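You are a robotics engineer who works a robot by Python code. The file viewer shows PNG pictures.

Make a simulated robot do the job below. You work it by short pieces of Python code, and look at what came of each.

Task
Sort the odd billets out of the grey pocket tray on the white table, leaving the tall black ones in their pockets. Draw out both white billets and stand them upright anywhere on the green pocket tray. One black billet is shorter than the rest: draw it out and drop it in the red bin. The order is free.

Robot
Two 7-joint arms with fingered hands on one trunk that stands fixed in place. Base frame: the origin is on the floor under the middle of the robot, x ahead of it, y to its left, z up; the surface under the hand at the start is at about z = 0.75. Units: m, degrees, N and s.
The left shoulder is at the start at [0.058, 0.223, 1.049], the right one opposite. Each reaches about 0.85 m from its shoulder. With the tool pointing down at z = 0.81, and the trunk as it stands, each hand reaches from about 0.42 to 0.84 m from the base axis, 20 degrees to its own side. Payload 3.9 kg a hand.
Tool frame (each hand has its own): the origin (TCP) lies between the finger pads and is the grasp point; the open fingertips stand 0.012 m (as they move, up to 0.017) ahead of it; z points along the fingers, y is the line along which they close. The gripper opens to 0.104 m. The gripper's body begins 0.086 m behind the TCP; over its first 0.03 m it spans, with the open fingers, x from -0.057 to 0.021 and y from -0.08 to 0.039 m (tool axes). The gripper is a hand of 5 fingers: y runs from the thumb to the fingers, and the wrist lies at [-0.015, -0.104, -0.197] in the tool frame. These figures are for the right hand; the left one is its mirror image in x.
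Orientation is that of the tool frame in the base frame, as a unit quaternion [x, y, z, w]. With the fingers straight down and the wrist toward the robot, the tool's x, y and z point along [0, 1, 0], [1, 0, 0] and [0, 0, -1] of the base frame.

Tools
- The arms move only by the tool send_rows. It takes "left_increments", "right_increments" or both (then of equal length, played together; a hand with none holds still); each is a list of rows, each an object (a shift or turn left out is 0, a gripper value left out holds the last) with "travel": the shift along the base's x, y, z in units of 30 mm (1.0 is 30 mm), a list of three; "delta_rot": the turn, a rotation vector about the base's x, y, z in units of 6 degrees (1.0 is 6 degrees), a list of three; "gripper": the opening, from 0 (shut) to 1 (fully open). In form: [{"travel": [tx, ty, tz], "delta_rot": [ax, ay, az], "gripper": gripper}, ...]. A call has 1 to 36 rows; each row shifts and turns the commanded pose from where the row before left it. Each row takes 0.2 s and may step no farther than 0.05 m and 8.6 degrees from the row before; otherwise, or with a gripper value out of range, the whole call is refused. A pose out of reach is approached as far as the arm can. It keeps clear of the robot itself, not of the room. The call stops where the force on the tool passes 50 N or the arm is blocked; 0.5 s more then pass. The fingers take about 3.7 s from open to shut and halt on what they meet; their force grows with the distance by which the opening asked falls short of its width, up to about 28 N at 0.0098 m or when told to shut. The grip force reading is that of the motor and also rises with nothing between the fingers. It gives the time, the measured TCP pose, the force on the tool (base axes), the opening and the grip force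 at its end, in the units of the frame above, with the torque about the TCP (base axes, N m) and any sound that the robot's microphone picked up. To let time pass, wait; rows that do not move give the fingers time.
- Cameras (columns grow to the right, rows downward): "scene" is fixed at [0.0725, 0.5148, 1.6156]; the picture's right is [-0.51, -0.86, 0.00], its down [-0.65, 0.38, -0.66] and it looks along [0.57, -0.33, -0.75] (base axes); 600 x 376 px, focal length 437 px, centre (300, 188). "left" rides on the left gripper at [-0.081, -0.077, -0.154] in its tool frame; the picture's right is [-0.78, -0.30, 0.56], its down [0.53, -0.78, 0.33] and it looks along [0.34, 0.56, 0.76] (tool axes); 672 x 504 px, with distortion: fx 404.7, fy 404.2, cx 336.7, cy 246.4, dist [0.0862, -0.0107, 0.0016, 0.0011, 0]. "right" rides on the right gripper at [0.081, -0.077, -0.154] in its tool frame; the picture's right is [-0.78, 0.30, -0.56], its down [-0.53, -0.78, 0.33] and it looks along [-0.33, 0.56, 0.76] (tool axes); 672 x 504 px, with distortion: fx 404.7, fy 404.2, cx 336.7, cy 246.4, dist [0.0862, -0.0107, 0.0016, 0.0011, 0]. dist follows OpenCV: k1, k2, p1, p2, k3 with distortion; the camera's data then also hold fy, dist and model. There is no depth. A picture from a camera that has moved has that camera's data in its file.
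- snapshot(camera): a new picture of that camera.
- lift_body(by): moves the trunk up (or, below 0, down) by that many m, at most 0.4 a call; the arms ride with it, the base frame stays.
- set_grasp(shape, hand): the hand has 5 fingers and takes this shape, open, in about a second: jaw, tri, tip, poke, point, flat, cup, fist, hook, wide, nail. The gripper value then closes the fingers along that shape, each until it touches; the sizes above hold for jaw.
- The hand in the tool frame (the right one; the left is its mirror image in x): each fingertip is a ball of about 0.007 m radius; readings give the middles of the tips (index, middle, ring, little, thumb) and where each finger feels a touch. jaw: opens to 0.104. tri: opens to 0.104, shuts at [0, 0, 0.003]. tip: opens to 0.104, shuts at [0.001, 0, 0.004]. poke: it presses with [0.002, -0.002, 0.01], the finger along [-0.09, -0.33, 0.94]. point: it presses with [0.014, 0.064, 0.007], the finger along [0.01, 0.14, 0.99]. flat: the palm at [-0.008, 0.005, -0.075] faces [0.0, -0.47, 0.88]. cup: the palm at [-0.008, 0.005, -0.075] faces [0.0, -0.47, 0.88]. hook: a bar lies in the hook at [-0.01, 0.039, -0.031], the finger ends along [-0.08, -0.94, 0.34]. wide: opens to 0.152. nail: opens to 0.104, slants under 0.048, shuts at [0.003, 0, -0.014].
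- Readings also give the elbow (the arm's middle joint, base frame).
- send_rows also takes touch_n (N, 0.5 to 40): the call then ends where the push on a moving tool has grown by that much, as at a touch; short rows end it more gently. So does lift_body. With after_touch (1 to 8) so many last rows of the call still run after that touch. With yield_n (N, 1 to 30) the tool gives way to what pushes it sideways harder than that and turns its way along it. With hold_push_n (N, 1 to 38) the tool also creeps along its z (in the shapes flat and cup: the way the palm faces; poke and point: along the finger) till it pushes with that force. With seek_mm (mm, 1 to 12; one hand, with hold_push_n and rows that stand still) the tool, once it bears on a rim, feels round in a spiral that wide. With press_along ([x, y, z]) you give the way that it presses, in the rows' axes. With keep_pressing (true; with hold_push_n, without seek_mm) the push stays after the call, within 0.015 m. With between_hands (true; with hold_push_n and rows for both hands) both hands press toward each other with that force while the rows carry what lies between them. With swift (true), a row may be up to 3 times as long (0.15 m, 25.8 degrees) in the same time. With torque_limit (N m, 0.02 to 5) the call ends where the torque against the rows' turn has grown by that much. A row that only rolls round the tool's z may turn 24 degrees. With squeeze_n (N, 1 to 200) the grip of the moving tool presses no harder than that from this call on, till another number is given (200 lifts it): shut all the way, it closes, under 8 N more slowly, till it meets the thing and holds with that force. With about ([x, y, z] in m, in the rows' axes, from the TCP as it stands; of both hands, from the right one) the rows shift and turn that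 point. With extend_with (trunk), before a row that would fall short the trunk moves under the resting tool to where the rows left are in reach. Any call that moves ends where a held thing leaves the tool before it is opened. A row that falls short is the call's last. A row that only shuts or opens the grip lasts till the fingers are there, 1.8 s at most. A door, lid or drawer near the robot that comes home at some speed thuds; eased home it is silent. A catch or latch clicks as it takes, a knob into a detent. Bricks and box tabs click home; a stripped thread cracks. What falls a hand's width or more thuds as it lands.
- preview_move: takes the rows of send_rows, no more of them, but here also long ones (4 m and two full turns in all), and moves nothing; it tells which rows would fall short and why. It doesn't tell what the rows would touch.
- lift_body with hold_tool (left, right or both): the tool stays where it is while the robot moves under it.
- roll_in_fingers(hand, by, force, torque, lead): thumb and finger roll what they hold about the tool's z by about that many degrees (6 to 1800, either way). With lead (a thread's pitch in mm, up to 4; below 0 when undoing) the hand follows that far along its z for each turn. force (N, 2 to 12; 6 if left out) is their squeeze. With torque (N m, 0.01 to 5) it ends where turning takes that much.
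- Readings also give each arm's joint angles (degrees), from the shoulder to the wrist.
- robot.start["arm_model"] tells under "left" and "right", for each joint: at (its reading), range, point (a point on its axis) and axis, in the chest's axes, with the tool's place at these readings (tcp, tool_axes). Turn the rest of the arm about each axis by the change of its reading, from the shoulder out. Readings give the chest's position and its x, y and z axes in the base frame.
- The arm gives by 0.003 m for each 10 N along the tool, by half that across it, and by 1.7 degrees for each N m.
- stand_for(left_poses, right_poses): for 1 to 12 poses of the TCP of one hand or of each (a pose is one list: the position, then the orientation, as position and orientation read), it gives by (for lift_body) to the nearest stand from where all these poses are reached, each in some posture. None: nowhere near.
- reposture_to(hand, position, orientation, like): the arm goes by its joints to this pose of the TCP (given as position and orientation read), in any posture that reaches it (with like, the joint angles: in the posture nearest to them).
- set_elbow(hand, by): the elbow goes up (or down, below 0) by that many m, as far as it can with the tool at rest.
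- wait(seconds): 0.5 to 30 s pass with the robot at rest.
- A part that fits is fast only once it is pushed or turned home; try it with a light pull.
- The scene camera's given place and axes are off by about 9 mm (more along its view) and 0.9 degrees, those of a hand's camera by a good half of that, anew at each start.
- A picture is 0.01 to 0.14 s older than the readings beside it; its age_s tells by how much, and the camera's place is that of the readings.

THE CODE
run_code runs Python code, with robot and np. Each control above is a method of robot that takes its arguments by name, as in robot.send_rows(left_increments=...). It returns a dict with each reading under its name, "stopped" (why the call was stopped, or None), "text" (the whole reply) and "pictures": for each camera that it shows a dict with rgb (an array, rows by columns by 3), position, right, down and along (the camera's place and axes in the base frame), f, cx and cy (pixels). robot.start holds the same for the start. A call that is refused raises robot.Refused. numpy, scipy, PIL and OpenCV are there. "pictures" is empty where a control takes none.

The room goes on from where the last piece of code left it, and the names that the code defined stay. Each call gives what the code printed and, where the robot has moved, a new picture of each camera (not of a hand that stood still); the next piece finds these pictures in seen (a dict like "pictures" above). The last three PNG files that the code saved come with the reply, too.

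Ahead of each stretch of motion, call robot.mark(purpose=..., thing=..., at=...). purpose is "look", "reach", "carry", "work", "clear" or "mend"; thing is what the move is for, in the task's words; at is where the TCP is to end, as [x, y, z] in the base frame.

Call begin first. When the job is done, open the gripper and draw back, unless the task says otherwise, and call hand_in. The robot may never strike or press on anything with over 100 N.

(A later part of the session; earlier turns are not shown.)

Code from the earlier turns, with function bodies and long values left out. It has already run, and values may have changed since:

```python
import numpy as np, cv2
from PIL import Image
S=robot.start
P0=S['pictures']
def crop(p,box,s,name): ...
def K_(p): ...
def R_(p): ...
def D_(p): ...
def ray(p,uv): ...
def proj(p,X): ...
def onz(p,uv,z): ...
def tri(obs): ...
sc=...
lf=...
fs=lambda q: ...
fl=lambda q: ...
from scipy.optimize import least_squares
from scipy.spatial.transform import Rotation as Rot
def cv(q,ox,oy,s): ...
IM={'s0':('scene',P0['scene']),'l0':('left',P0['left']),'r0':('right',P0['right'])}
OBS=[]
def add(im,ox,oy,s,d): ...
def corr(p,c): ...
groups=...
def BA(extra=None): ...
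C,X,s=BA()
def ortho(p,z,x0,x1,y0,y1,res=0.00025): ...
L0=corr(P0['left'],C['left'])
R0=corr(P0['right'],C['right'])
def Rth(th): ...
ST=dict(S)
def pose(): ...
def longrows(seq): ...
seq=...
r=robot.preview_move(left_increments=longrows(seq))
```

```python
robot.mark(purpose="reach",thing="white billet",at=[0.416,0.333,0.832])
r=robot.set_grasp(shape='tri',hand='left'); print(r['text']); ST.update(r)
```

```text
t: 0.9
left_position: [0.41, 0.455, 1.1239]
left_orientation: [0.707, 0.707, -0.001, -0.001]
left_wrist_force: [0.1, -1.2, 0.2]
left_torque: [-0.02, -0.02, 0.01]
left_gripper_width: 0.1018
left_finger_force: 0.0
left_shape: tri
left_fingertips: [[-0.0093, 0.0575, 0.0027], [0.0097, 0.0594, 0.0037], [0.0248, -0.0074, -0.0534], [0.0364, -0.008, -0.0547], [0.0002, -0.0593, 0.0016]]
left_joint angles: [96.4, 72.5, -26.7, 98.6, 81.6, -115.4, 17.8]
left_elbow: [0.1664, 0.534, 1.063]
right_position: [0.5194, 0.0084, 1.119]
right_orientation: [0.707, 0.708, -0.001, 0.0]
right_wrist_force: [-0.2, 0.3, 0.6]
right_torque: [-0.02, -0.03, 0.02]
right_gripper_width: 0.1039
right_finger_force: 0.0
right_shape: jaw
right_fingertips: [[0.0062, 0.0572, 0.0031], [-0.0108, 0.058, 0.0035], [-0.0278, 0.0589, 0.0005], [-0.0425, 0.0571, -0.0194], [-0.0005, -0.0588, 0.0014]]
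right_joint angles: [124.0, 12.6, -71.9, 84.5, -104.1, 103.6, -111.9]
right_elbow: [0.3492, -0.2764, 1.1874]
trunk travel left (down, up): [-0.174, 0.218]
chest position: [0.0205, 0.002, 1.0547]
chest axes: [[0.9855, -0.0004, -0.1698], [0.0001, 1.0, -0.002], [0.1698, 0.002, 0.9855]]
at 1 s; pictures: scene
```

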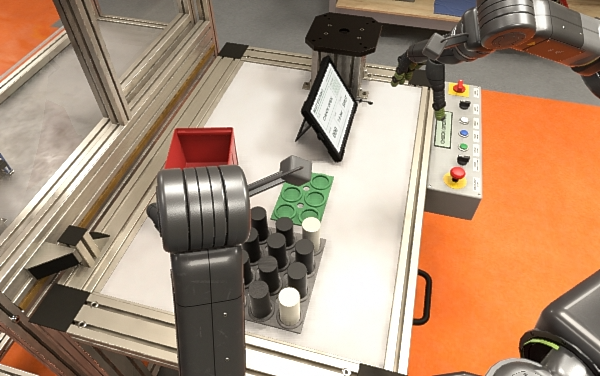

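```python
from scipy.spatial.transform import Slerp
def plan(wps,R1=None,g=None,v=0.035,w=7.0,n=None,blend=0.03,rot=(0,1),gspan=(0,.8),start=None):
    p0,r0=start or pose(); pts=[p0]+[np.array(q,float) for q in wps]
    path=[pts[0]]
    for i in range(1,len(pts)-1):
        a,b,c=pts[i-1:i+2]; la,lc=np.linalg.norm(b-a),np.linalg.norm(c-b)
        A=b+(a-b)/la*min(blend,la*.49); Cc=b+(c-b)/lc*min(blend,lc*.49)
        path+=[(1-t)**2*A+2*t*(1-t)*b+t*t*Cc for t in np.linspace(0,1,12)]
    path=np.array(path+[pts[-1]]); sl=np.r_[0,np.cumsum(np.linalg.norm(np.diff(path,axis=0),axis=1))]
    R1=r0 if R1 is None else R1; rv=(R1*r0.inv()).as_rotvec()
    for N in ([n] if n else range(2,37)):
        t=(np.arange(N)+.5)/N; vel=np.minimum(1,np.minimum(t,1-t)/.28); u=np.r_[0,np.cumsum(vel)/vel.sum()]
        Pp=np.c_[[np.interp(u*sl[-1],sl,path[:,k]) for k in range(3)]].T
        ur=np.clip((u-rot[0])/(rot[1]-rot[0]),0,1)
        dP=np.diff(Pp,axis=0); dR=np.degrees(np.outer(np.diff(ur),rv))
        if np.linalg.norm(dP,axis=1).max()<=v and np.linalg.norm(dR,axis=1).max()<=w: break
    rows=[{'travel':[float(a) for a in dP[i]/.03],'delta_rot':[float(a) for a in dR[i]/6]} for i in range(N)]
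    if g is not None:
        g0=min(1,ST['left_gripper_width']/.104)
        for i in range(N):
            k=np.clip(((i+1)/N-gspan[0])/(gspan[1]-gspan[0]),0,1)
            if k>0: rows[i]['gripper']=float(g0+(g-g0)*k)
    return rows
def show(r):
    ST.update(r); p,R=pose(); M=R.as_matrix()
    print('stopped',r['stopped'],'t',r['t'],'pos',p,'th %.1f'%np.degrees(np.arctan2(M[1,1],M[0,1])),'z',M[:,2])
    for l in r['text'].split('\n'):
        if not l.startswith(('right','t:','left_pos','left_ori','left_shape','chest axes','trunk')): print('  ',l)
def send(rows,**k):
    r=robot.send_rows(left_increments=rows,**k); show(r); return r
rows=plan([(.418,.333,.90)],Rth(-98),g=.60)
print(len(rows),robot.preview_move(left_increments=rows)['text'])
robot.mark(purpose="reach",thing="white billet",at=[0.418,0.333,0.83])
r=send(rows)
```

```text
20 every row is in reach
left fingertips at the last pose, as now bent (base frame): [[0.399, 0.275, 0.899], [0.417, 0.271, 0.898], [0.442, 0.335, 0.955], [0.454, 0.335, 0.957], [0.424, 0.389, 0.9]]
stopped None t 6.2 pos [0.4157 0.3313 0.9029] th -97.8 z [-0.0004 -0.006  -1.    ]
   left_wrist_force: [0.3, 0.2, 0.0]
   left_torque: [-0.01, 0.05, -0.02]
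   left_gripper_width: 0.0638
   left_finger_force: 0.0
   left_fingertips: [[-0.0083, 0.0387, 0.0035], [0.0084, 0.0379, 0.0047], [0.0252, -0.0073, -0.0555], [0.0359, -0.0075, -0.0623], [0.0008, -0.0391, 0.003]]
   left_joint angles: [66.3, 68.6, -37.8, 98.8, 117.1, -98.5, -64.9]
   left_elbow: [0.1778, 0.5253, 0.9903]
   left joints allow a turn about the tool's z of: [120.0, -140.0]
   chest position: [0.0207, 0.0018, 1.0548]
at 6 s; pictures: scene, left
```

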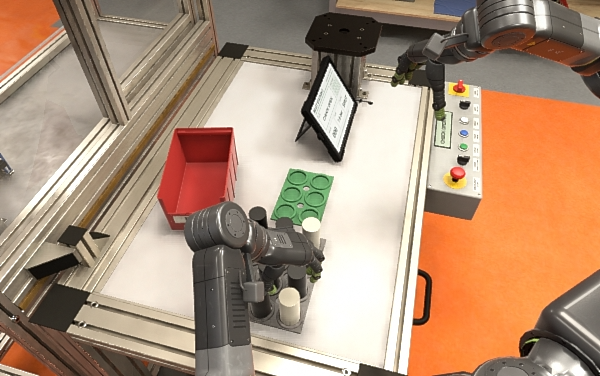

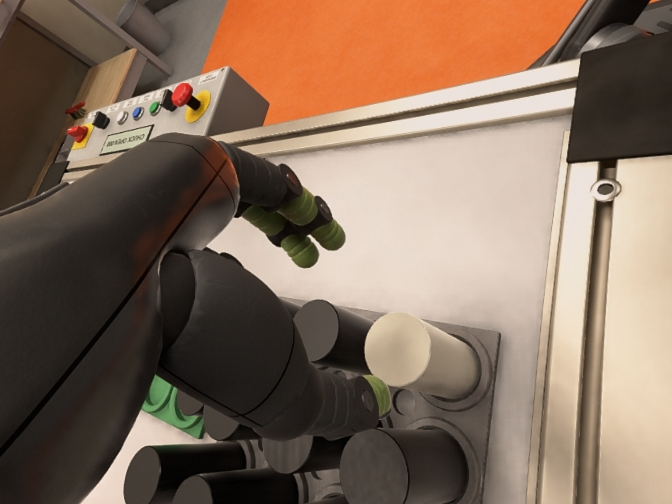

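```python
IM['l1']=('left',seen['left']); IM['s1']=('scene',seen['scene'])
def circ(c,r,n=60):
    a=np.linspace(0,2*np.pi,n); return np.array(c)+np.c_[r*np.cos(a),r*np.sin(a),0*a]
def over(cam,p,box,s,name,curves=(),pts=()):
    q=corr(p,C[cam]); im=Image.fromarray(np.asarray(p['rgb']).astype(np.uint8)).crop(box)
    im=np.array(im.resize((im.width*s,im.height*s),Image.BICUBIC))
    im=(255*(im/255.)**.75).astype(np.uint8)
    f=lambda P:((proj(q,P)-np.array(box[:2])+.5)*s-.5)
    for c in curves:
        for u in f(c): cv2.circle(im,(int(round(u[0])),int(round(u[1]))),1,(0,255,255),-1)
    for P in pts:
        u=f(P)[0]; cv2.drawMarker(im,(int(round(u[0])),int(round(u[1]))),(255,0,255),cv2.MARKER_CROSS,12,1)
    Image.fromarray(im).save(name)
def tips():
    p,R=pose(); return p+R.apply(np.array(ST['left_fingertips']))
over('left',seen['left'],(240,200,540,504),4,'a.png',[circ(X[k],.0192) for k in lf],list(tips())+[X['T1']])
over('left',seen['left'],(100,340,340,504),5,'b.png',[circ(X[k],.0192) for k in lf],[X['G1']])
over('scene',seen['scene'],(150,110,400,350),5,'c.png',[],list(tips())+[X[k] for k in('R1','R2','R3','R4','G2')])
```

```text
at 6 s; pictures: a.png, b.png, c.png
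```

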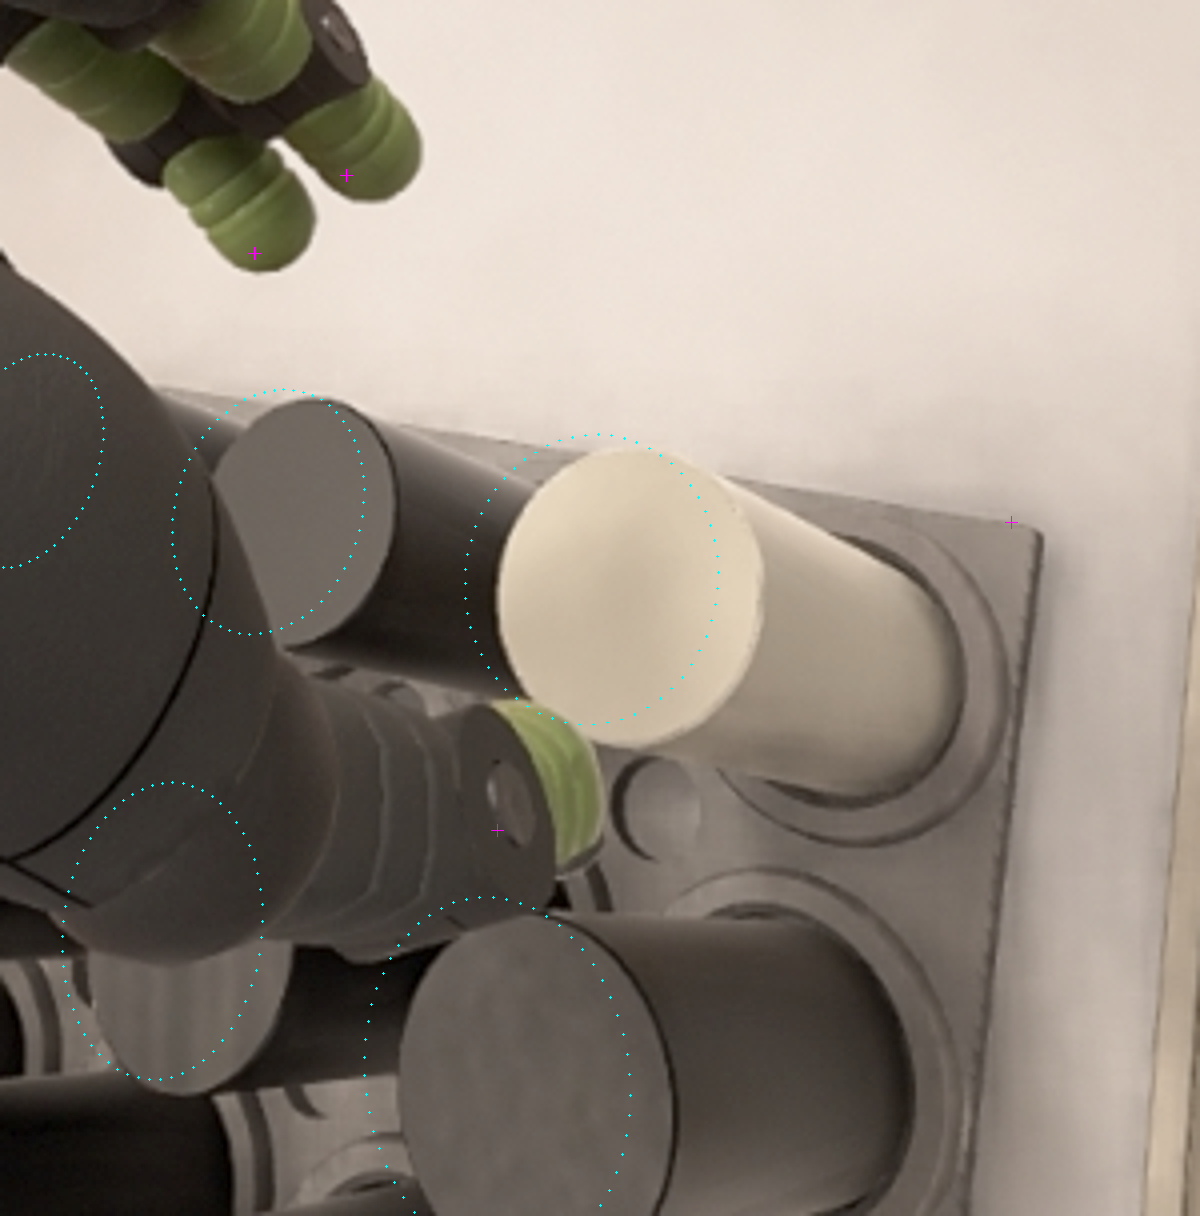

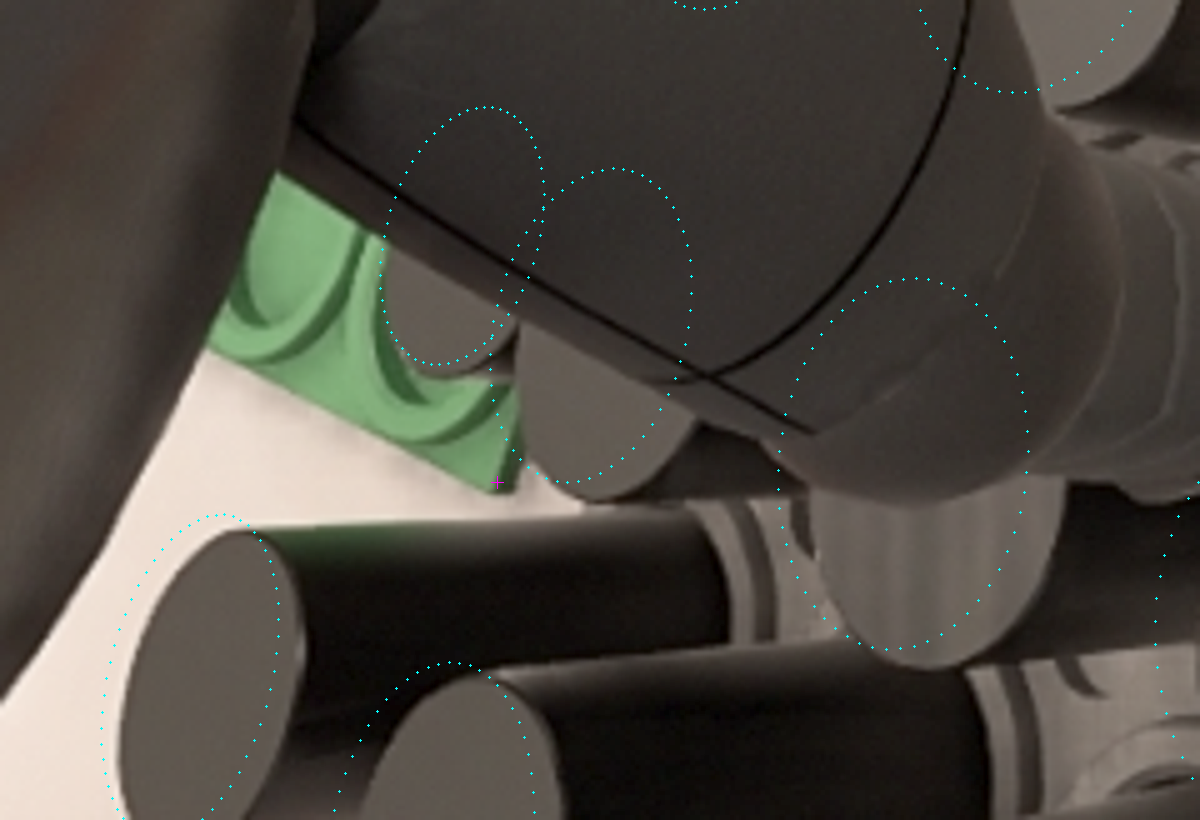

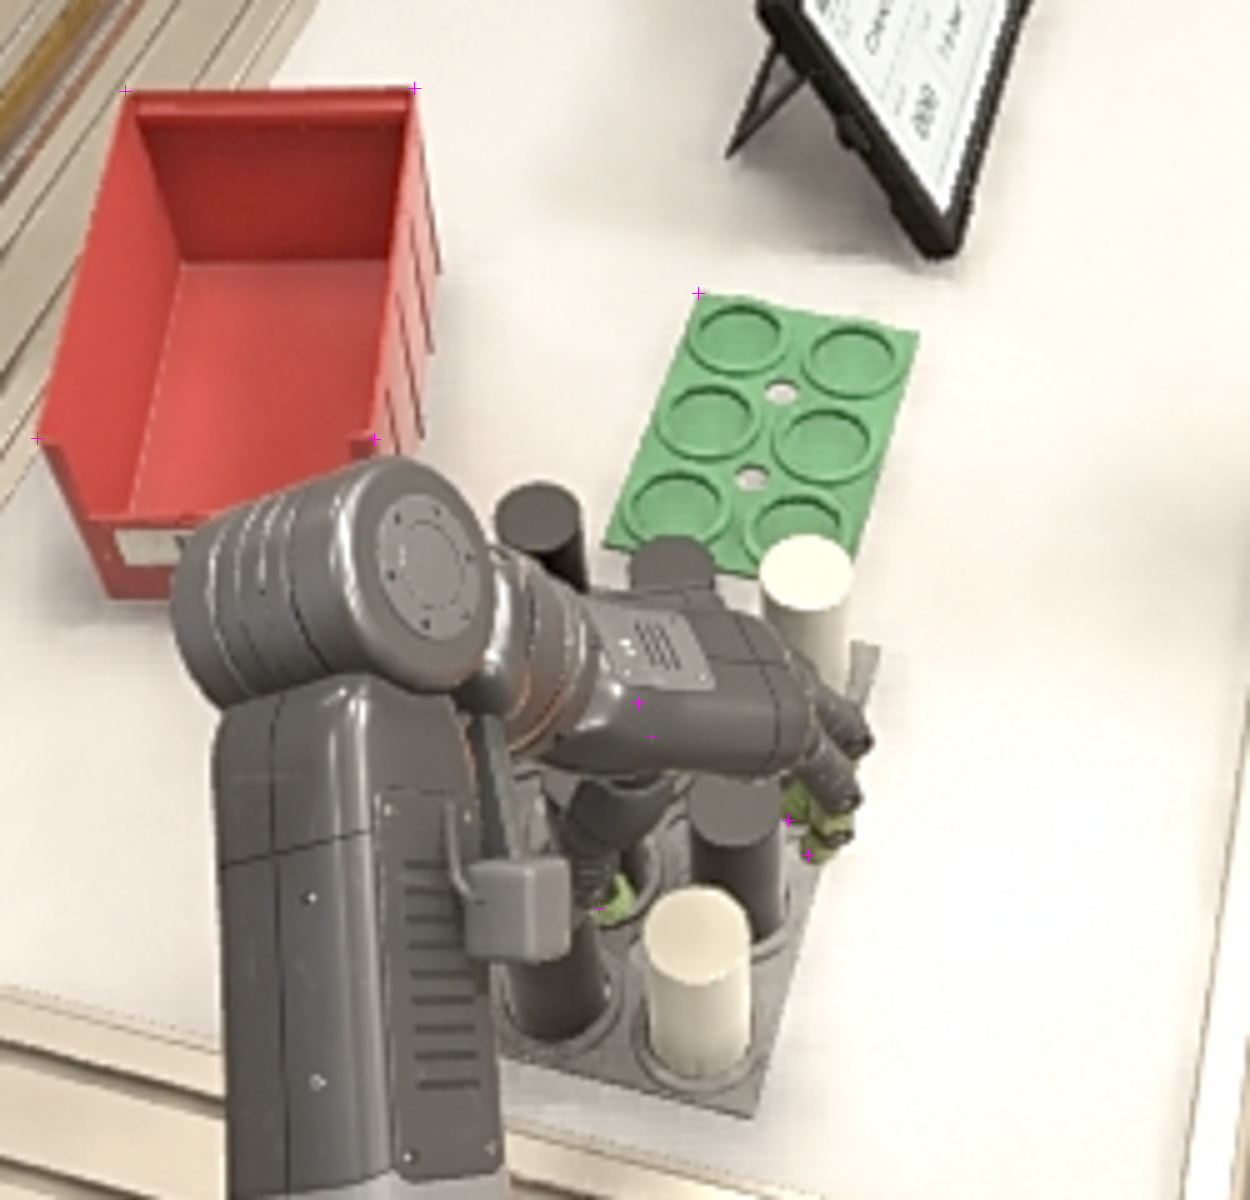

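```python
def cfit(im,ox,oy,s,z,qs,r=None):
    cam,p=IM[im]; q=corr(p,C[cam]); P=np.array([onz(q,cv(a,ox,oy,s),z)[:2] for a in qs])
    f=least_squares(lambda x:np.r_[np.linalg.norm(P-x[:2],axis=1)-x[2],(x[2]-r) if r else 0],np.r_[P.mean(0),.02])
    c=np.r_[f.x[:2],z]; print('circle',c,'r %.4f'%f.x[2],'res %.4f'%np.abs(f.fun).max()); return tuple(proj(q,c)[0])
OBS.append(('l1','C3',cfit('l1',240,200,4,.848,[(498,595),(640,449),(763,590),(630,746),(535,492),(720,706),(530,695)])))
OBS.append(('l1','C2',cfit('l1',240,200,4,.848,[(318,399),(395,505),(285,648),(215,475),(360,604),(370,424),(250,427)])))
OBS.append(('l1','B3',cfit('l1',240,200,4,.848,[(400,1075),(525,914),(675,1110),(660,1200),(435,1200),(620,965),(440,960)])))
OBS.append(('l1','A0',cfit('l1',100,340,5,.848,[(243,530),(303,645),(119,735),(160,592),(262,785),(135,810)])))
add('l1',240,200,4,{'T1':(1034,531)}); add('l1',100,340,5,{'G1':(494,493)})
add('s0',150,110,5,{'G2':(700,292),'R3':(40,440),'R4':(374,438)})
OBS[:]=[o for o in OBS if o[1]!='S3']
tp=tips()
TIP=[('l1',tp[0],cv((372,152),240,200,4),2.),('l1',tp[1],cv((262,219),240,200,4),2.),('s1',tp[0],cv((817,847),150,110,5),1.)]
pr=np.array(S['right_position'])+Rot.from_quat(S['right_orientation']).apply(np.array(S['right_fingertips']))
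TIP+=[('s0',pr[0],cv((1218,418),150,0,5),1.),('r0',pr[0],cv((1073,697),0,0,3),3.)]
def extra(C,X):
    r=[]
    for im,P,uv,sg in TIP:
        cam,p=IM[im]; r+=list((proj(corr(p,C[cam]),P)[0]-uv)/sg)
    return r
for ex in (None,extra):
    C,X,s=BA(ex); print(s.cost,np.abs(s.fun).max(),np.round(extra(C,X),1))
    for c in C: print(c,C[c][:3],np.degrees(C[c][3:]))
    for k in ('C3','C0','B0','A0','T1','p01','p10','p11'): print(k,X[k])
over('left',IM['l1'][1],(240,200,540,504),4,'a.png',[circ(X[k],.0192) for k in lf],list(tips())+[X['T1']])
```

```text
circle [0.415  0.3376 0.848 ] r 0.0195 res 0.0003
circle [0.456  0.2966 0.848 ] r 0.0190 res 0.0002
circle [0.4576 0.3801 0.848 ] r 0.0190 res 0.0004
circle [0.6247 0.2987 0.848 ] r 0.0192 res 0.0005
18.205226432361613 2.6605239481329406 [-2.  -0.6 -0.1  1.  -0.6 -0.2  0.   1.7 -1.9 -0.3]
scene [ 0.0039  0.0051 -0.0013] [0.2737 0.2787 0.1836]
left [-0.0018  0.0073  0.0076] [-0.3976 -0.3389  0.033 ]
right [ 0.0012 -0.0031 -0.0015] [-0.1132 -0.382  -0.0368]
C3 [0.4207 0.3344 0.8385]
C0 [0.5482 0.2084 0.8385]
B0 [0.5925 0.2514 0.8175]
A0 [0.6344 0.2953 0.8384]
T1 [0.3793 0.3337 0.7523]
p01 [0.7071 0.169  0.7574]
p10 [0.6219 0.1674 0.7574]
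p11 [0.6643 0.1256 0.7574]
21.212191491900747 2.5898544595328445 [-1.7 -0.5  0.2  1.1 -0.3 -0.1  0.3  1.  -0.7 -0.1]
scene [0.0052 0.0062 0.0015] [0.2271 0.3836 0.1114]
left [-0.0018  0.0071  0.0071] [-0.3571 -0.257   0.0253]
right [-0.0009 -0.0032 -0.0021] [-0.1953 -0.3859 -0.078 ]
C3 [0.4204 0.335  0.8401]
C0 [0.5474 0.2097 0.8401]
B0 [0.5925 0.252  0.8178]
A0 [0.6335 0.2961 0.84  ]
T1 [0.3792 0.3344 0.755 ]
p01 [0.7054 0.1708 0.7602]
p10 [0.6206 0.1692 0.7602]
p11 [0.6628 0.1277 0.7602]
at 6 s; pictures: a.png
```

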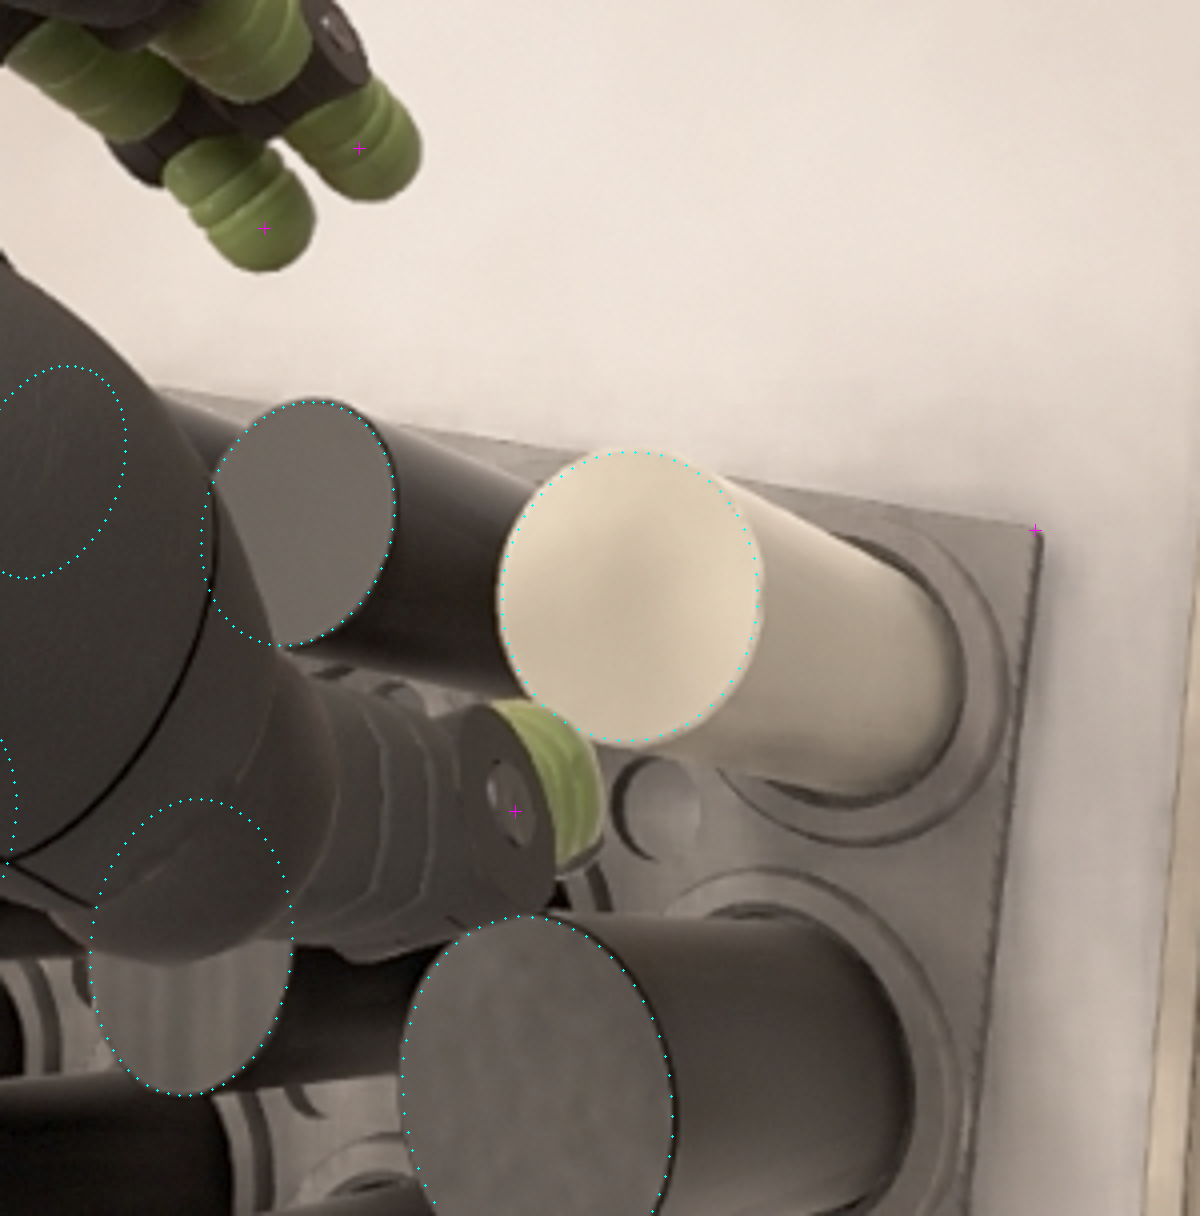

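```python
robot.mark(purpose="reach",thing="white billet",at=[0.420,0.335,0.822])
r=send(plan([(.4198,.3346,.87),(.4198,.3346,.822)],Rth(-98),v=0.015),touch_n=4)
IM['l2']=('left',r['pictures']['left'])
over('left',IM['l2'][1],(150,180,470,504),4,'a.png',[circ(X[k],.0192) for k in lf],list(tips())+[X['T1']])
```

```text
stopped None t 10.1 pos [0.4195 0.3347 0.8201] th -98.4 z [ 0.0018 -0.0021 -1.    ]
   left_wrist_force: [0.0, -0.2, -0.2]
   left_torque: [0.01, 0.03, 0.03]
   left_gripper_width: 0.0638
   left_finger_force: 0.1
   left_fingertips: [[-0.0083, 0.0387, 0.0035], [0.0084, 0.0379, 0.0047], [0.0252, -0.0073, -0.0555], [0.0359, -0.0075, -0.0623], [0.0008, -0.0391, 0.003]]
   left_joint angles: [55.9, 69.0, -39.8, 98.1, 112.5, -90.3, -73.7]
   left_elbow: [0.1608, 0.5231, 0.9697]
   left joints allow a turn about the tool's z of: [120.0, -210.0]
   chest position: [0.0207, 0.0019, 1.0548]
Traceback (most recent call last):
  File "code11", line 4, in <module>
    IM['l2']=('left',r['pictures']['left'])
                     ~~~~~~~~~~~~~^^^^^^^^
KeyError: 'left'
at 10 s; pictures: scene, left
```

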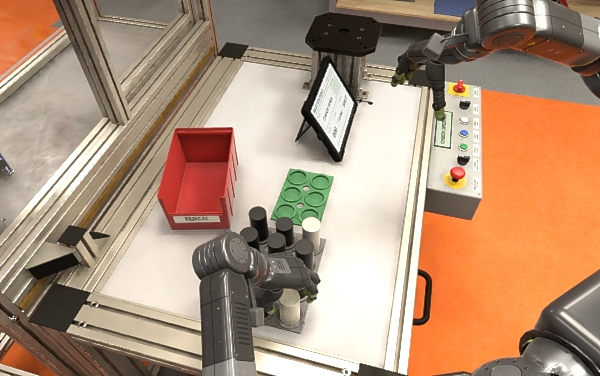

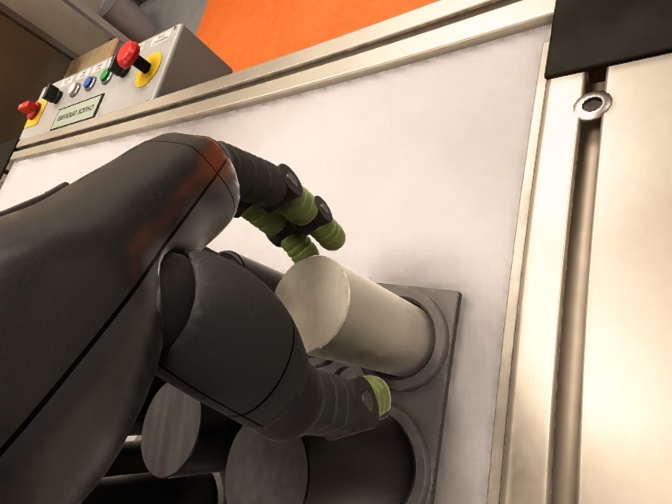

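```python
IM['l2']=('left',seen['left'])
over('left',IM['l2'][1],(130,200,480,504),4,'a.png',[circ(X[k],.0192) for k in lf],list(tips())+[X['T1']])
crop(IM['l2'][1],(520,40,640,140),8,'b.png');crop(IM['l1'][1],(540,120,660,220),8,'c.png')
```

```text
at 10 s; pictures: a.png, b.png, c.png
```

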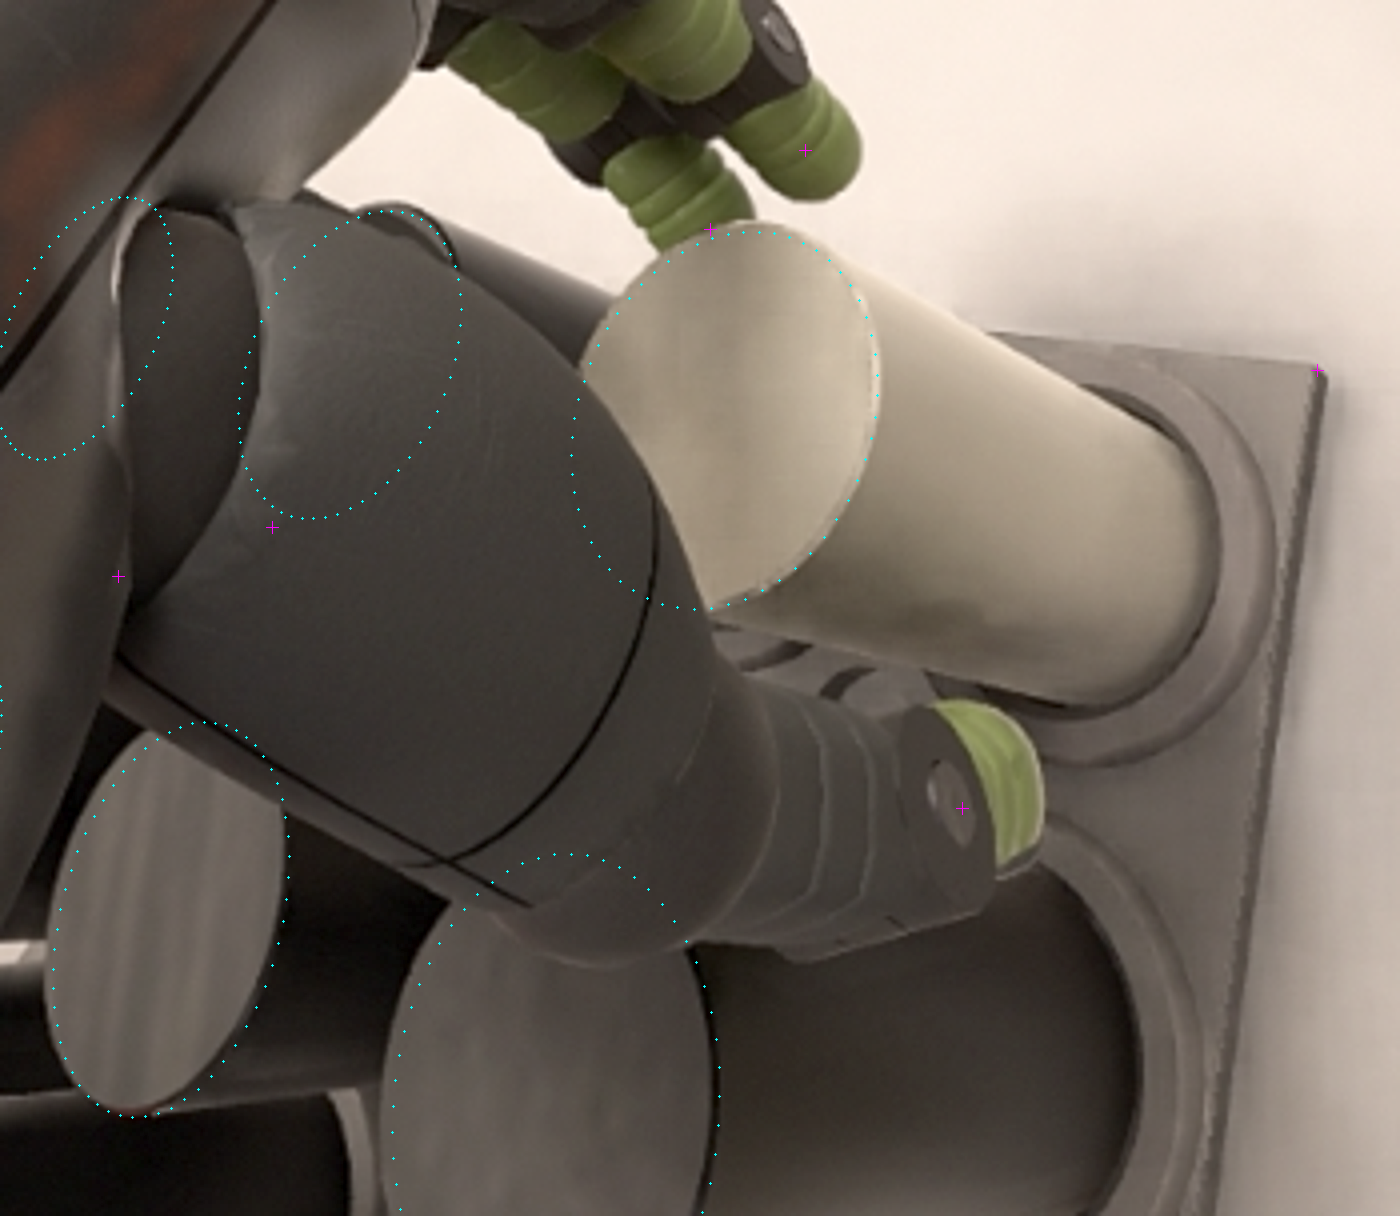

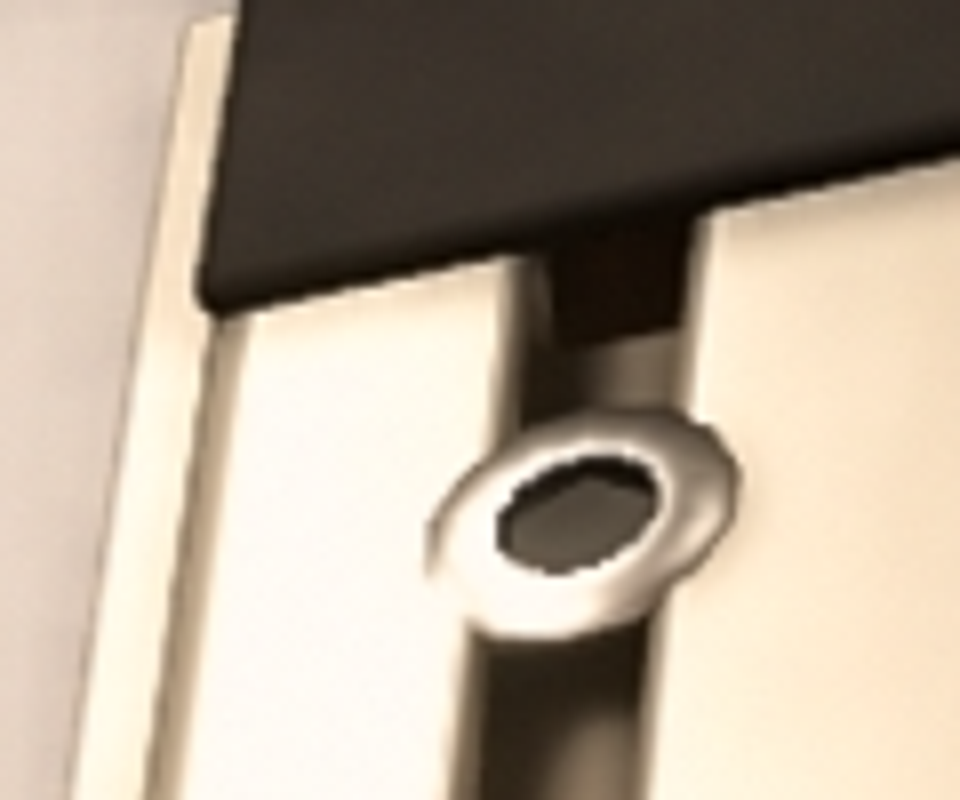

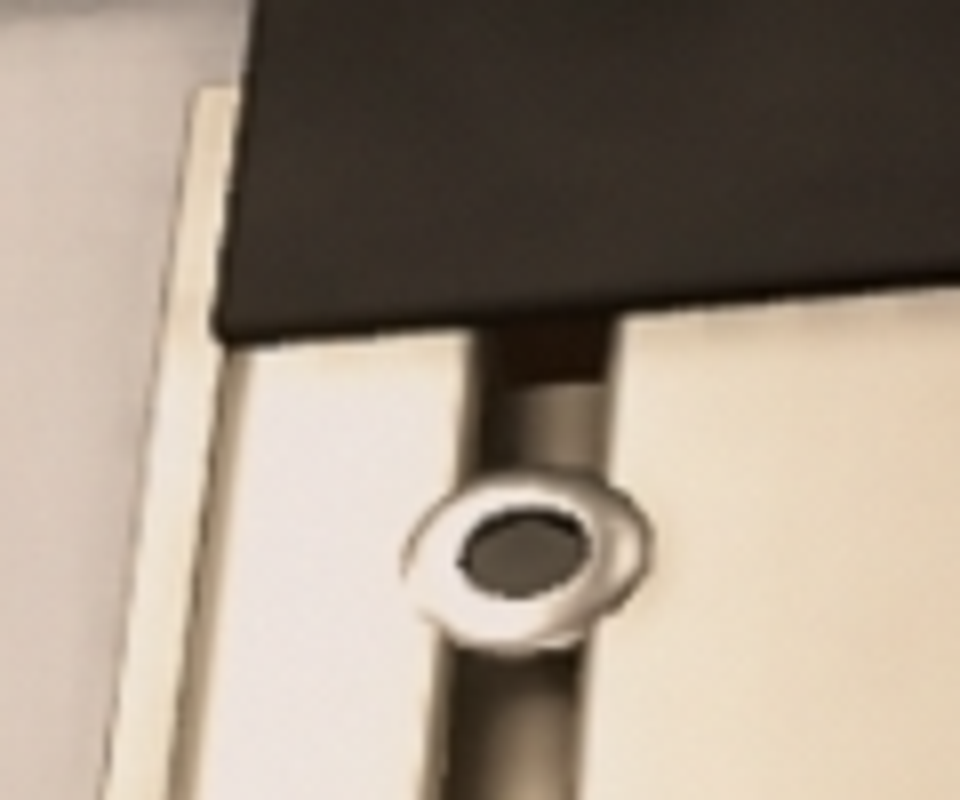

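```python
OBS.append(('l2','C3',cfit('l2',130,200,4,.840,[(755,221),(881,375),(712,611),(582,355),(650,264),(820,548),(850,270)])))
OBS.append(('l2','B2',cfit('l2',130,200,4,.840,[(46,975),(128,1109),(283,870),(140,740),(225,1040),(75,835)])))
OBS.append(('l2','B3',cfit('l2',130,200,4,.840,[(384,1110),(458,908),(690,950),(713,1090),(700,1200),(392,1200)])))
add('l2',130,200,4,{'T1':(1319,368)}); add('l2',520,40,8,{'W':(579,515)}); add('l1',540,120,8,{'W':(525,552)})
Z={'travel':[0,0,0],'delta_rot':[0,0,0]}
robot.mark(purpose="reach",thing="white billet",at=[0.420,0.335,0.820])
r=send([dict(Z,gripper=0.0),Z,Z],squeeze_n=15)
```

```text
circle [0.4206 0.3344 0.84  ] r 0.0201 res 0.0002
circle [0.5071 0.3357 0.84  ] r 0.0194 res 0.0001
circle [0.4645 0.3781 0.84  ] r 0.0194 res 0.0003
stopped None t 12.7 pos [0.4195 0.3346 0.82  ] th -98.4 z [ 0.002  -0.0001 -1.    ]
   left_wrist_force: [-0.2, 1.0, -0.9]
   left_mean force: [-0.09, -0.24, 0.15]
   left_torque: [-0.03, -0.01, 0.01]
   left_gripper_width: 0.0316
   left_finger_force: 13.2
   left_fingertips: [[-0.0089, 0.0212, 0.0043], [0.0087, 0.0218, 0.0043], [0.0247, -0.0071, -0.063], [0.0361, -0.0071, -0.0688], [0.0004, -0.0278, 0.0029]]
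   left_touch: [[-0.0082, 0.0174, 0.0037], [0.0066, 0.0166, 0.0048], -, -, [0.0002, -0.022, 0.0029]]
   left_joint angles: [55.9, 69.0, -39.8, 98.1, 112.5, -90.2, -73.7]
   left_elbow: [0.1608, 0.5231, 0.9697]
   left joints allow a turn about the tool's z of: [120.0, -210.0]
   chest position: [0.0208, 0.0019, 1.0548]
at 13 s; pictures: scene, left
```

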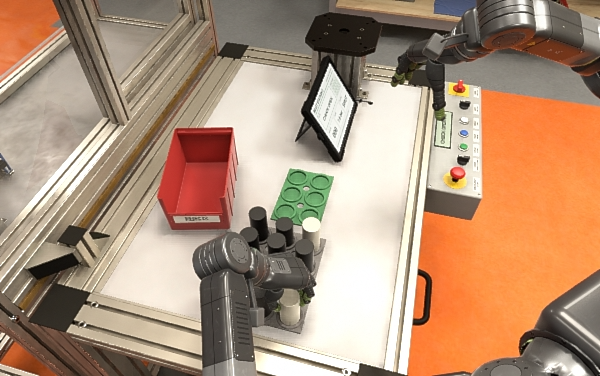

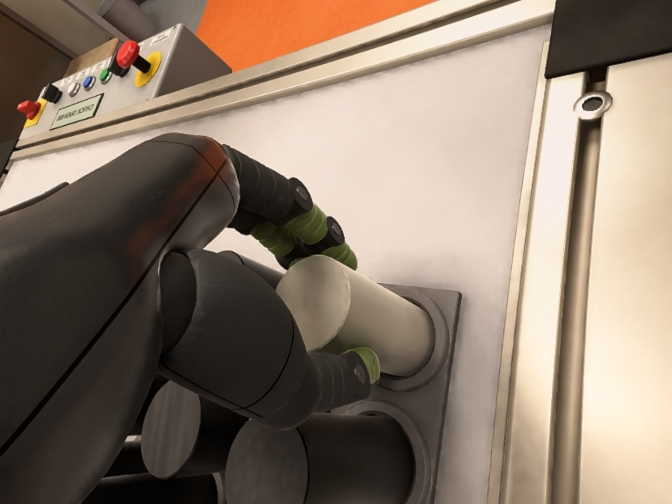

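```python
IM['l3']=('left',seen['left']); grasp1=pose()
robot.mark(purpose="carry",thing="white billet",at=[0.705,0.171,0.820])
r=send(plan([(.4195,.3346,.935)],Rth(-98),v=0.025))
```

```text
stopped None t 14.6 pos [0.4184 0.3339 0.9351] th -97.8 z [-0.0058  0.0024 -1.    ]
   left_wrist_force: [0.0, -0.7, -2.0]
   left_torque: [0.02, -0.01, 0.0]
   left_gripper_width: 0.0314
   left_finger_force: 14.7
   left_fingertips: [[-0.0089, 0.0212, 0.0043], [0.0087, 0.0218, 0.0043], [0.0255, -0.0032, -0.0654], [0.0368, -0.0061, -0.0694], [-0.0011, -0.0258, 0.0034]]
   left_touch: [[-0.0076, 0.0168, 0.0038], [0.0067, 0.0172, 0.0042], -, -, [-0.0013, -0.0207, 0.0029]]
   left_joint angles: [71.5, 66.3, -36.9, 96.4, 117.6, -103.9, -61.6]
   left_elbow: [0.191, 0.5169, 0.995]
   left joints allow a turn about the tool's z of: [110.0, -140.0]
   chest position: [0.0198, 0.0024, 1.0562]
at 15 s; pictures: scene, left
```

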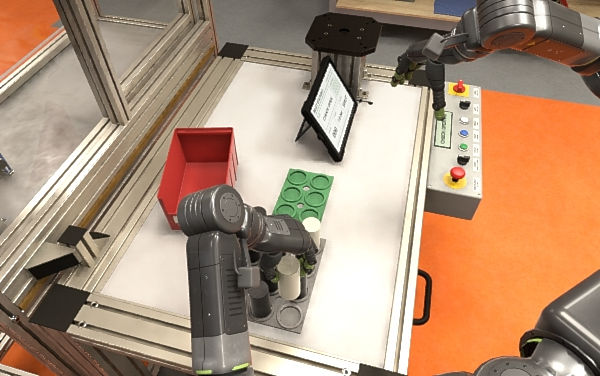

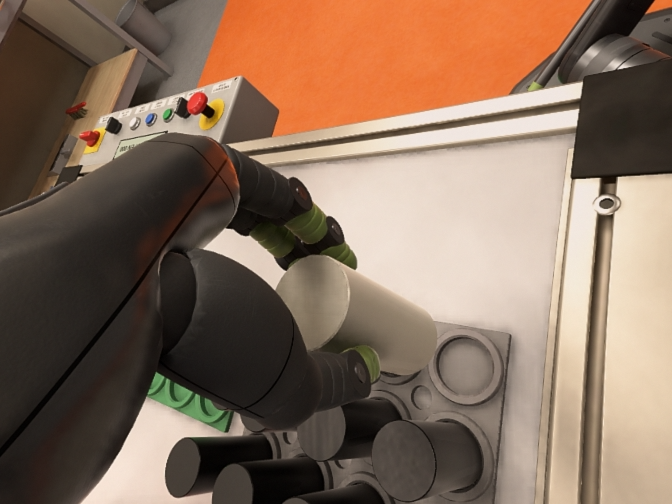

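```python
IM['l4']=('left',seen['left'])
C,X,s=BA(extra); print(s.cost,np.abs(s.fun).max(),np.round(extra(C,X),1))
def rep():
    for c in C: print(c,C[c][:3],np.degrees(C[c][3:]))
    for k in ('C3','C0','B0','A0','T1','p00','p01','p10','p11'): print(k,X[k])
rep()
def held(gr,top,h=.085):
    p,R=gr; a=R.inv().apply(np.array([top,top-[0,0,h]])-p); return a
Hb=held(grasp1,X['C3']); print(Hb)
def heldc(r=.02):
    p,R=pose(); return [p+R.apply(circ(a,r)) for a in Hb]
over('left',IM['l4'][1],(230,220,530,504),4,'a.png',[circ(X[k],.0195) for k in lf if k!='C3']+heldc()+[circ(np.r_[X['C3'][:2],X['p01'][2]],.0215)],[X['T1']])
for th in (-50,-40):
    rows=plan([(.705,.171,.94),(.705,.171,.85)],Rth(th),blend=.06,rot=(0,.8))
    print(len(rows),robot.preview_move(left_increments=rows)['text'])
```

```text
23.328697403193555 2.7965712771900195 [-1.5 -0.8  0.4  0.8 -0.2 -0.   0.3  1.  -0.6 -0.1]
scene [0.0054 0.0062 0.0015] [0.2213 0.4028 0.0519]
left [-0.0016  0.0077  0.0067] [-0.4371 -0.1775 -0.0108]
right [-0.001  -0.0031 -0.0027] [-0.2158 -0.3728 -0.1217]
C3 [0.4203 0.3356 0.8413]
C0 [0.5469 0.2102 0.8413]
B0 [0.5913 0.2529 0.82  ]
A0 [0.6325 0.2967 0.8415]
T1 [0.3791 0.335  0.7561]
p00 [0.6633 0.213  0.7613]
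p01 [0.7049 0.1713 0.7612]
p10 [0.6202 0.1697 0.7612]
p11 [0.6623 0.1283 0.7612]
[[ 0.0007 -0.0011 -0.0213]
 [ 0.0005 -0.0011  0.0637]]
16 every row is in reach
left fingertips at the last pose, as now bent (base frame): [[0.714, 0.149, 0.847], [0.728, 0.16, 0.847], [0.724, 0.19, 0.916], [0.732, 0.2, 0.921], [0.69, 0.191, 0.848]]
16 every row is in reach
left fingertips at the last pose, as now bent (base frame): [[0.718, 0.151, 0.847], [0.73, 0.164, 0.847], [0.72, 0.193, 0.916], [0.727, 0.203, 0.921], [0.687, 0.187, 0.848]]
at 15 s; pictures: scene, a.png
```

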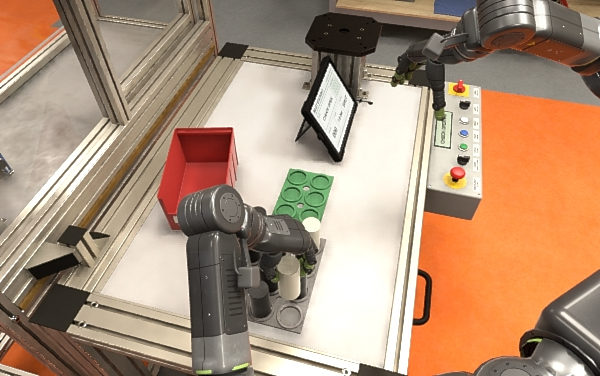

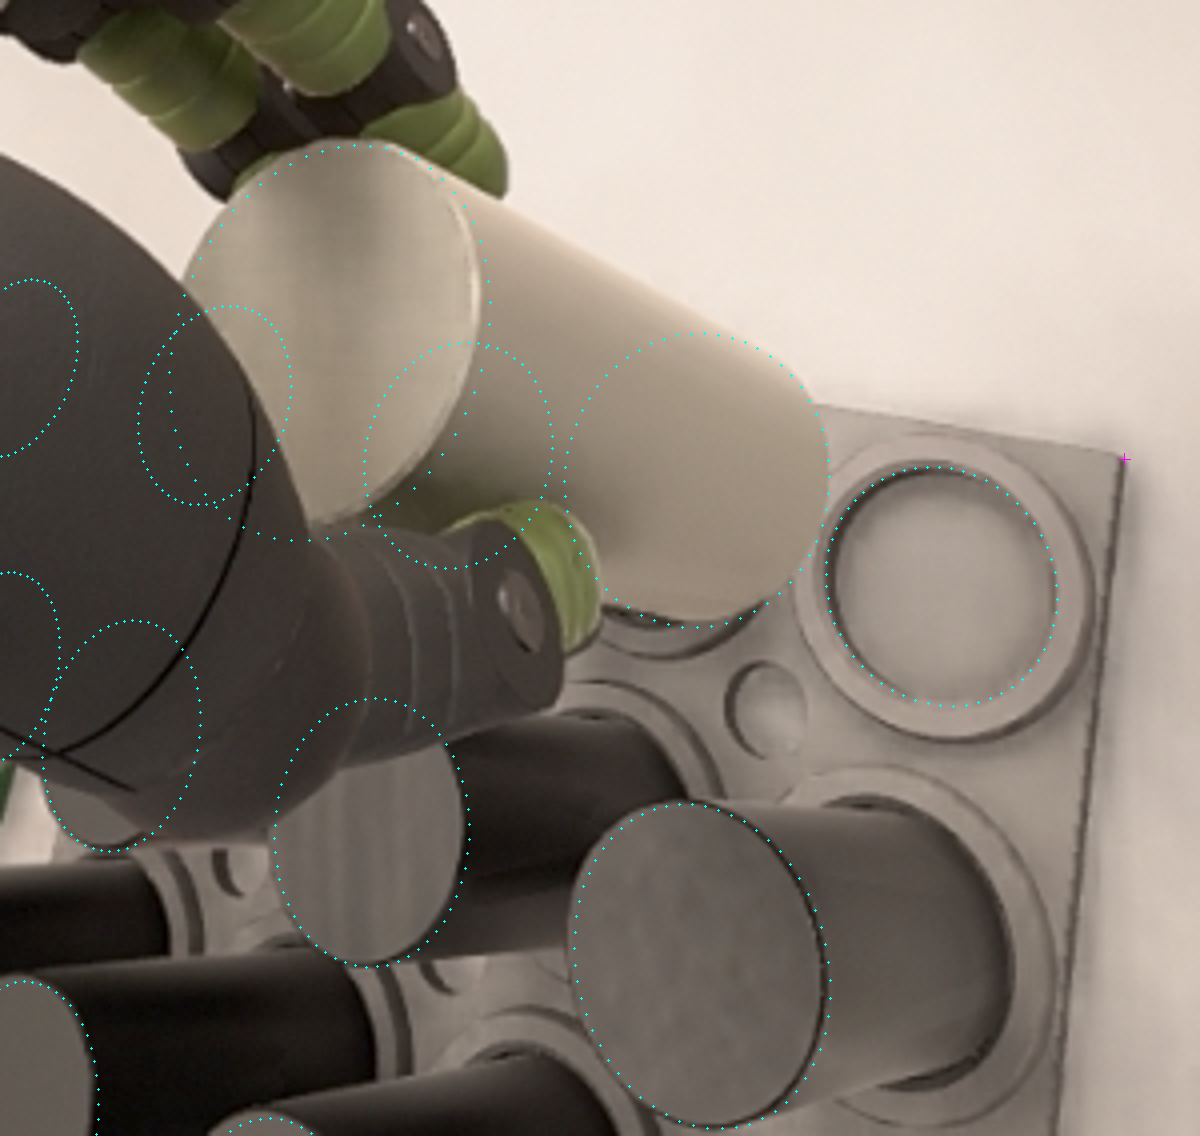

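```python
OBS.append(('l4','B3',cfit('l4',230,220,4,.8413,[(567,940),(680,800),(826,985),(712,1127),(600,845),(780,850),(610,1065),(795,1085)])))
add('l4',230,220,4,{'T1':(1119,456)})
Hb=np.array([[.0007,0,-.0213],[.0005,-.0007,.0637]])
robot.mark(purpose="carry",thing="white billet",at=[0.705,0.171,0.820])
r=send(plan([(.705,.171,.94),(.705,.171,.843)],Rth(-45),blend=.06,rot=(0,.8)))
```

```text
circle [0.464  0.3784 0.8413] r 0.0197 res 0.0004
stopped None t 18.5 pos [0.7063 0.1717 0.8429] th -44.9 z [-0.0008  0.0018 -1.    ]
   left_wrist_force: [0.4, 0.5, -1.4]
   left_torque: [0.0, 0.01, 0.02]
   left_gripper_width: 0.0307
   left_finger_force: 15.7
   left_fingertips: [[-0.0089, 0.0212, 0.0043], [0.009, 0.0213, 0.004], [0.0255, -0.0032, -0.0654], [0.0368, -0.0061, -0.0694], [-0.0009, -0.0272, 0.0033]]
   left_touch: [[-0.0068, 0.0169, 0.0045], [0.0087, 0.0168, 0.0047], -, -, [-0.0001, -0.0218, 0.0029]]
   left_joint angles: [84.6, 24.0, -53.9, 52.5, 75.5, -70.1, -25.5]
   left_elbow: [0.3583, 0.3406, 0.9833]
   left joints allow a turn about the tool's z of: [20.0, -120.0]
   chest position: [0.0216, 0.0005, 1.0554]
at 19 s; pictures: scene, left
```

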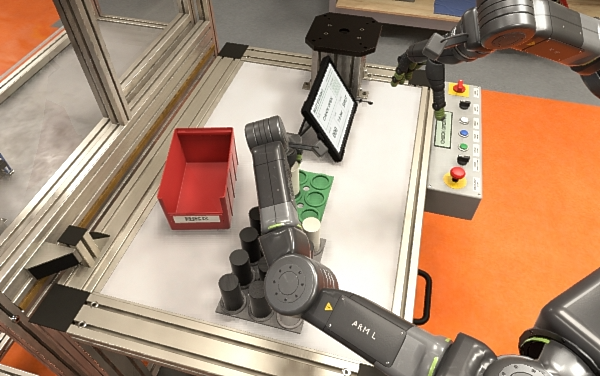

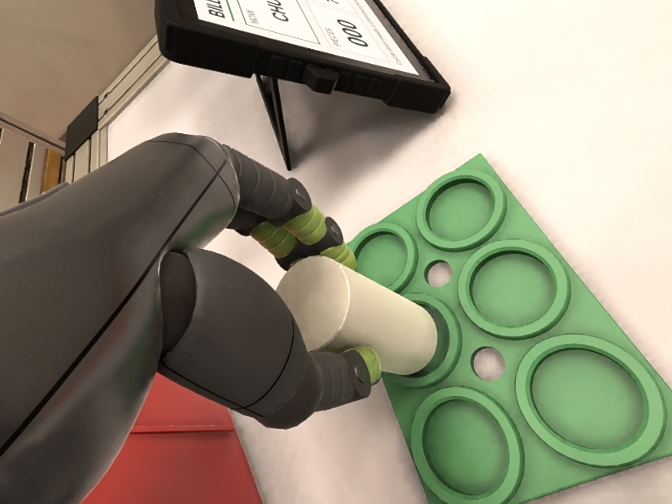

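```python
IM['l5']=('left',seen['left']); IM['r5']=('right',robot.snapshot(camera='right')['pictures']['right'])
PK=groups['pz']
over('left',IM['l5'][1],(270,140,672,504),3,'a.png',heldc()+[circ(X[k],.0215) for k in PK],[X[k] for k in('G3','G4','H1','H2')])
over('right',IM['r5'][1],(0,60,240,300),5,'b.png',heldc()+[circ(X[k],.0215) for k in PK],list(tips()))
Image.fromarray(ortho(corr(IM['l5'][1],C['left']),0.7612,0.56,0.80,0.03,0.27,0.0002)).save('c.png')
```

```text
at 19 s; pictures: a.png, b.png, c.png
```

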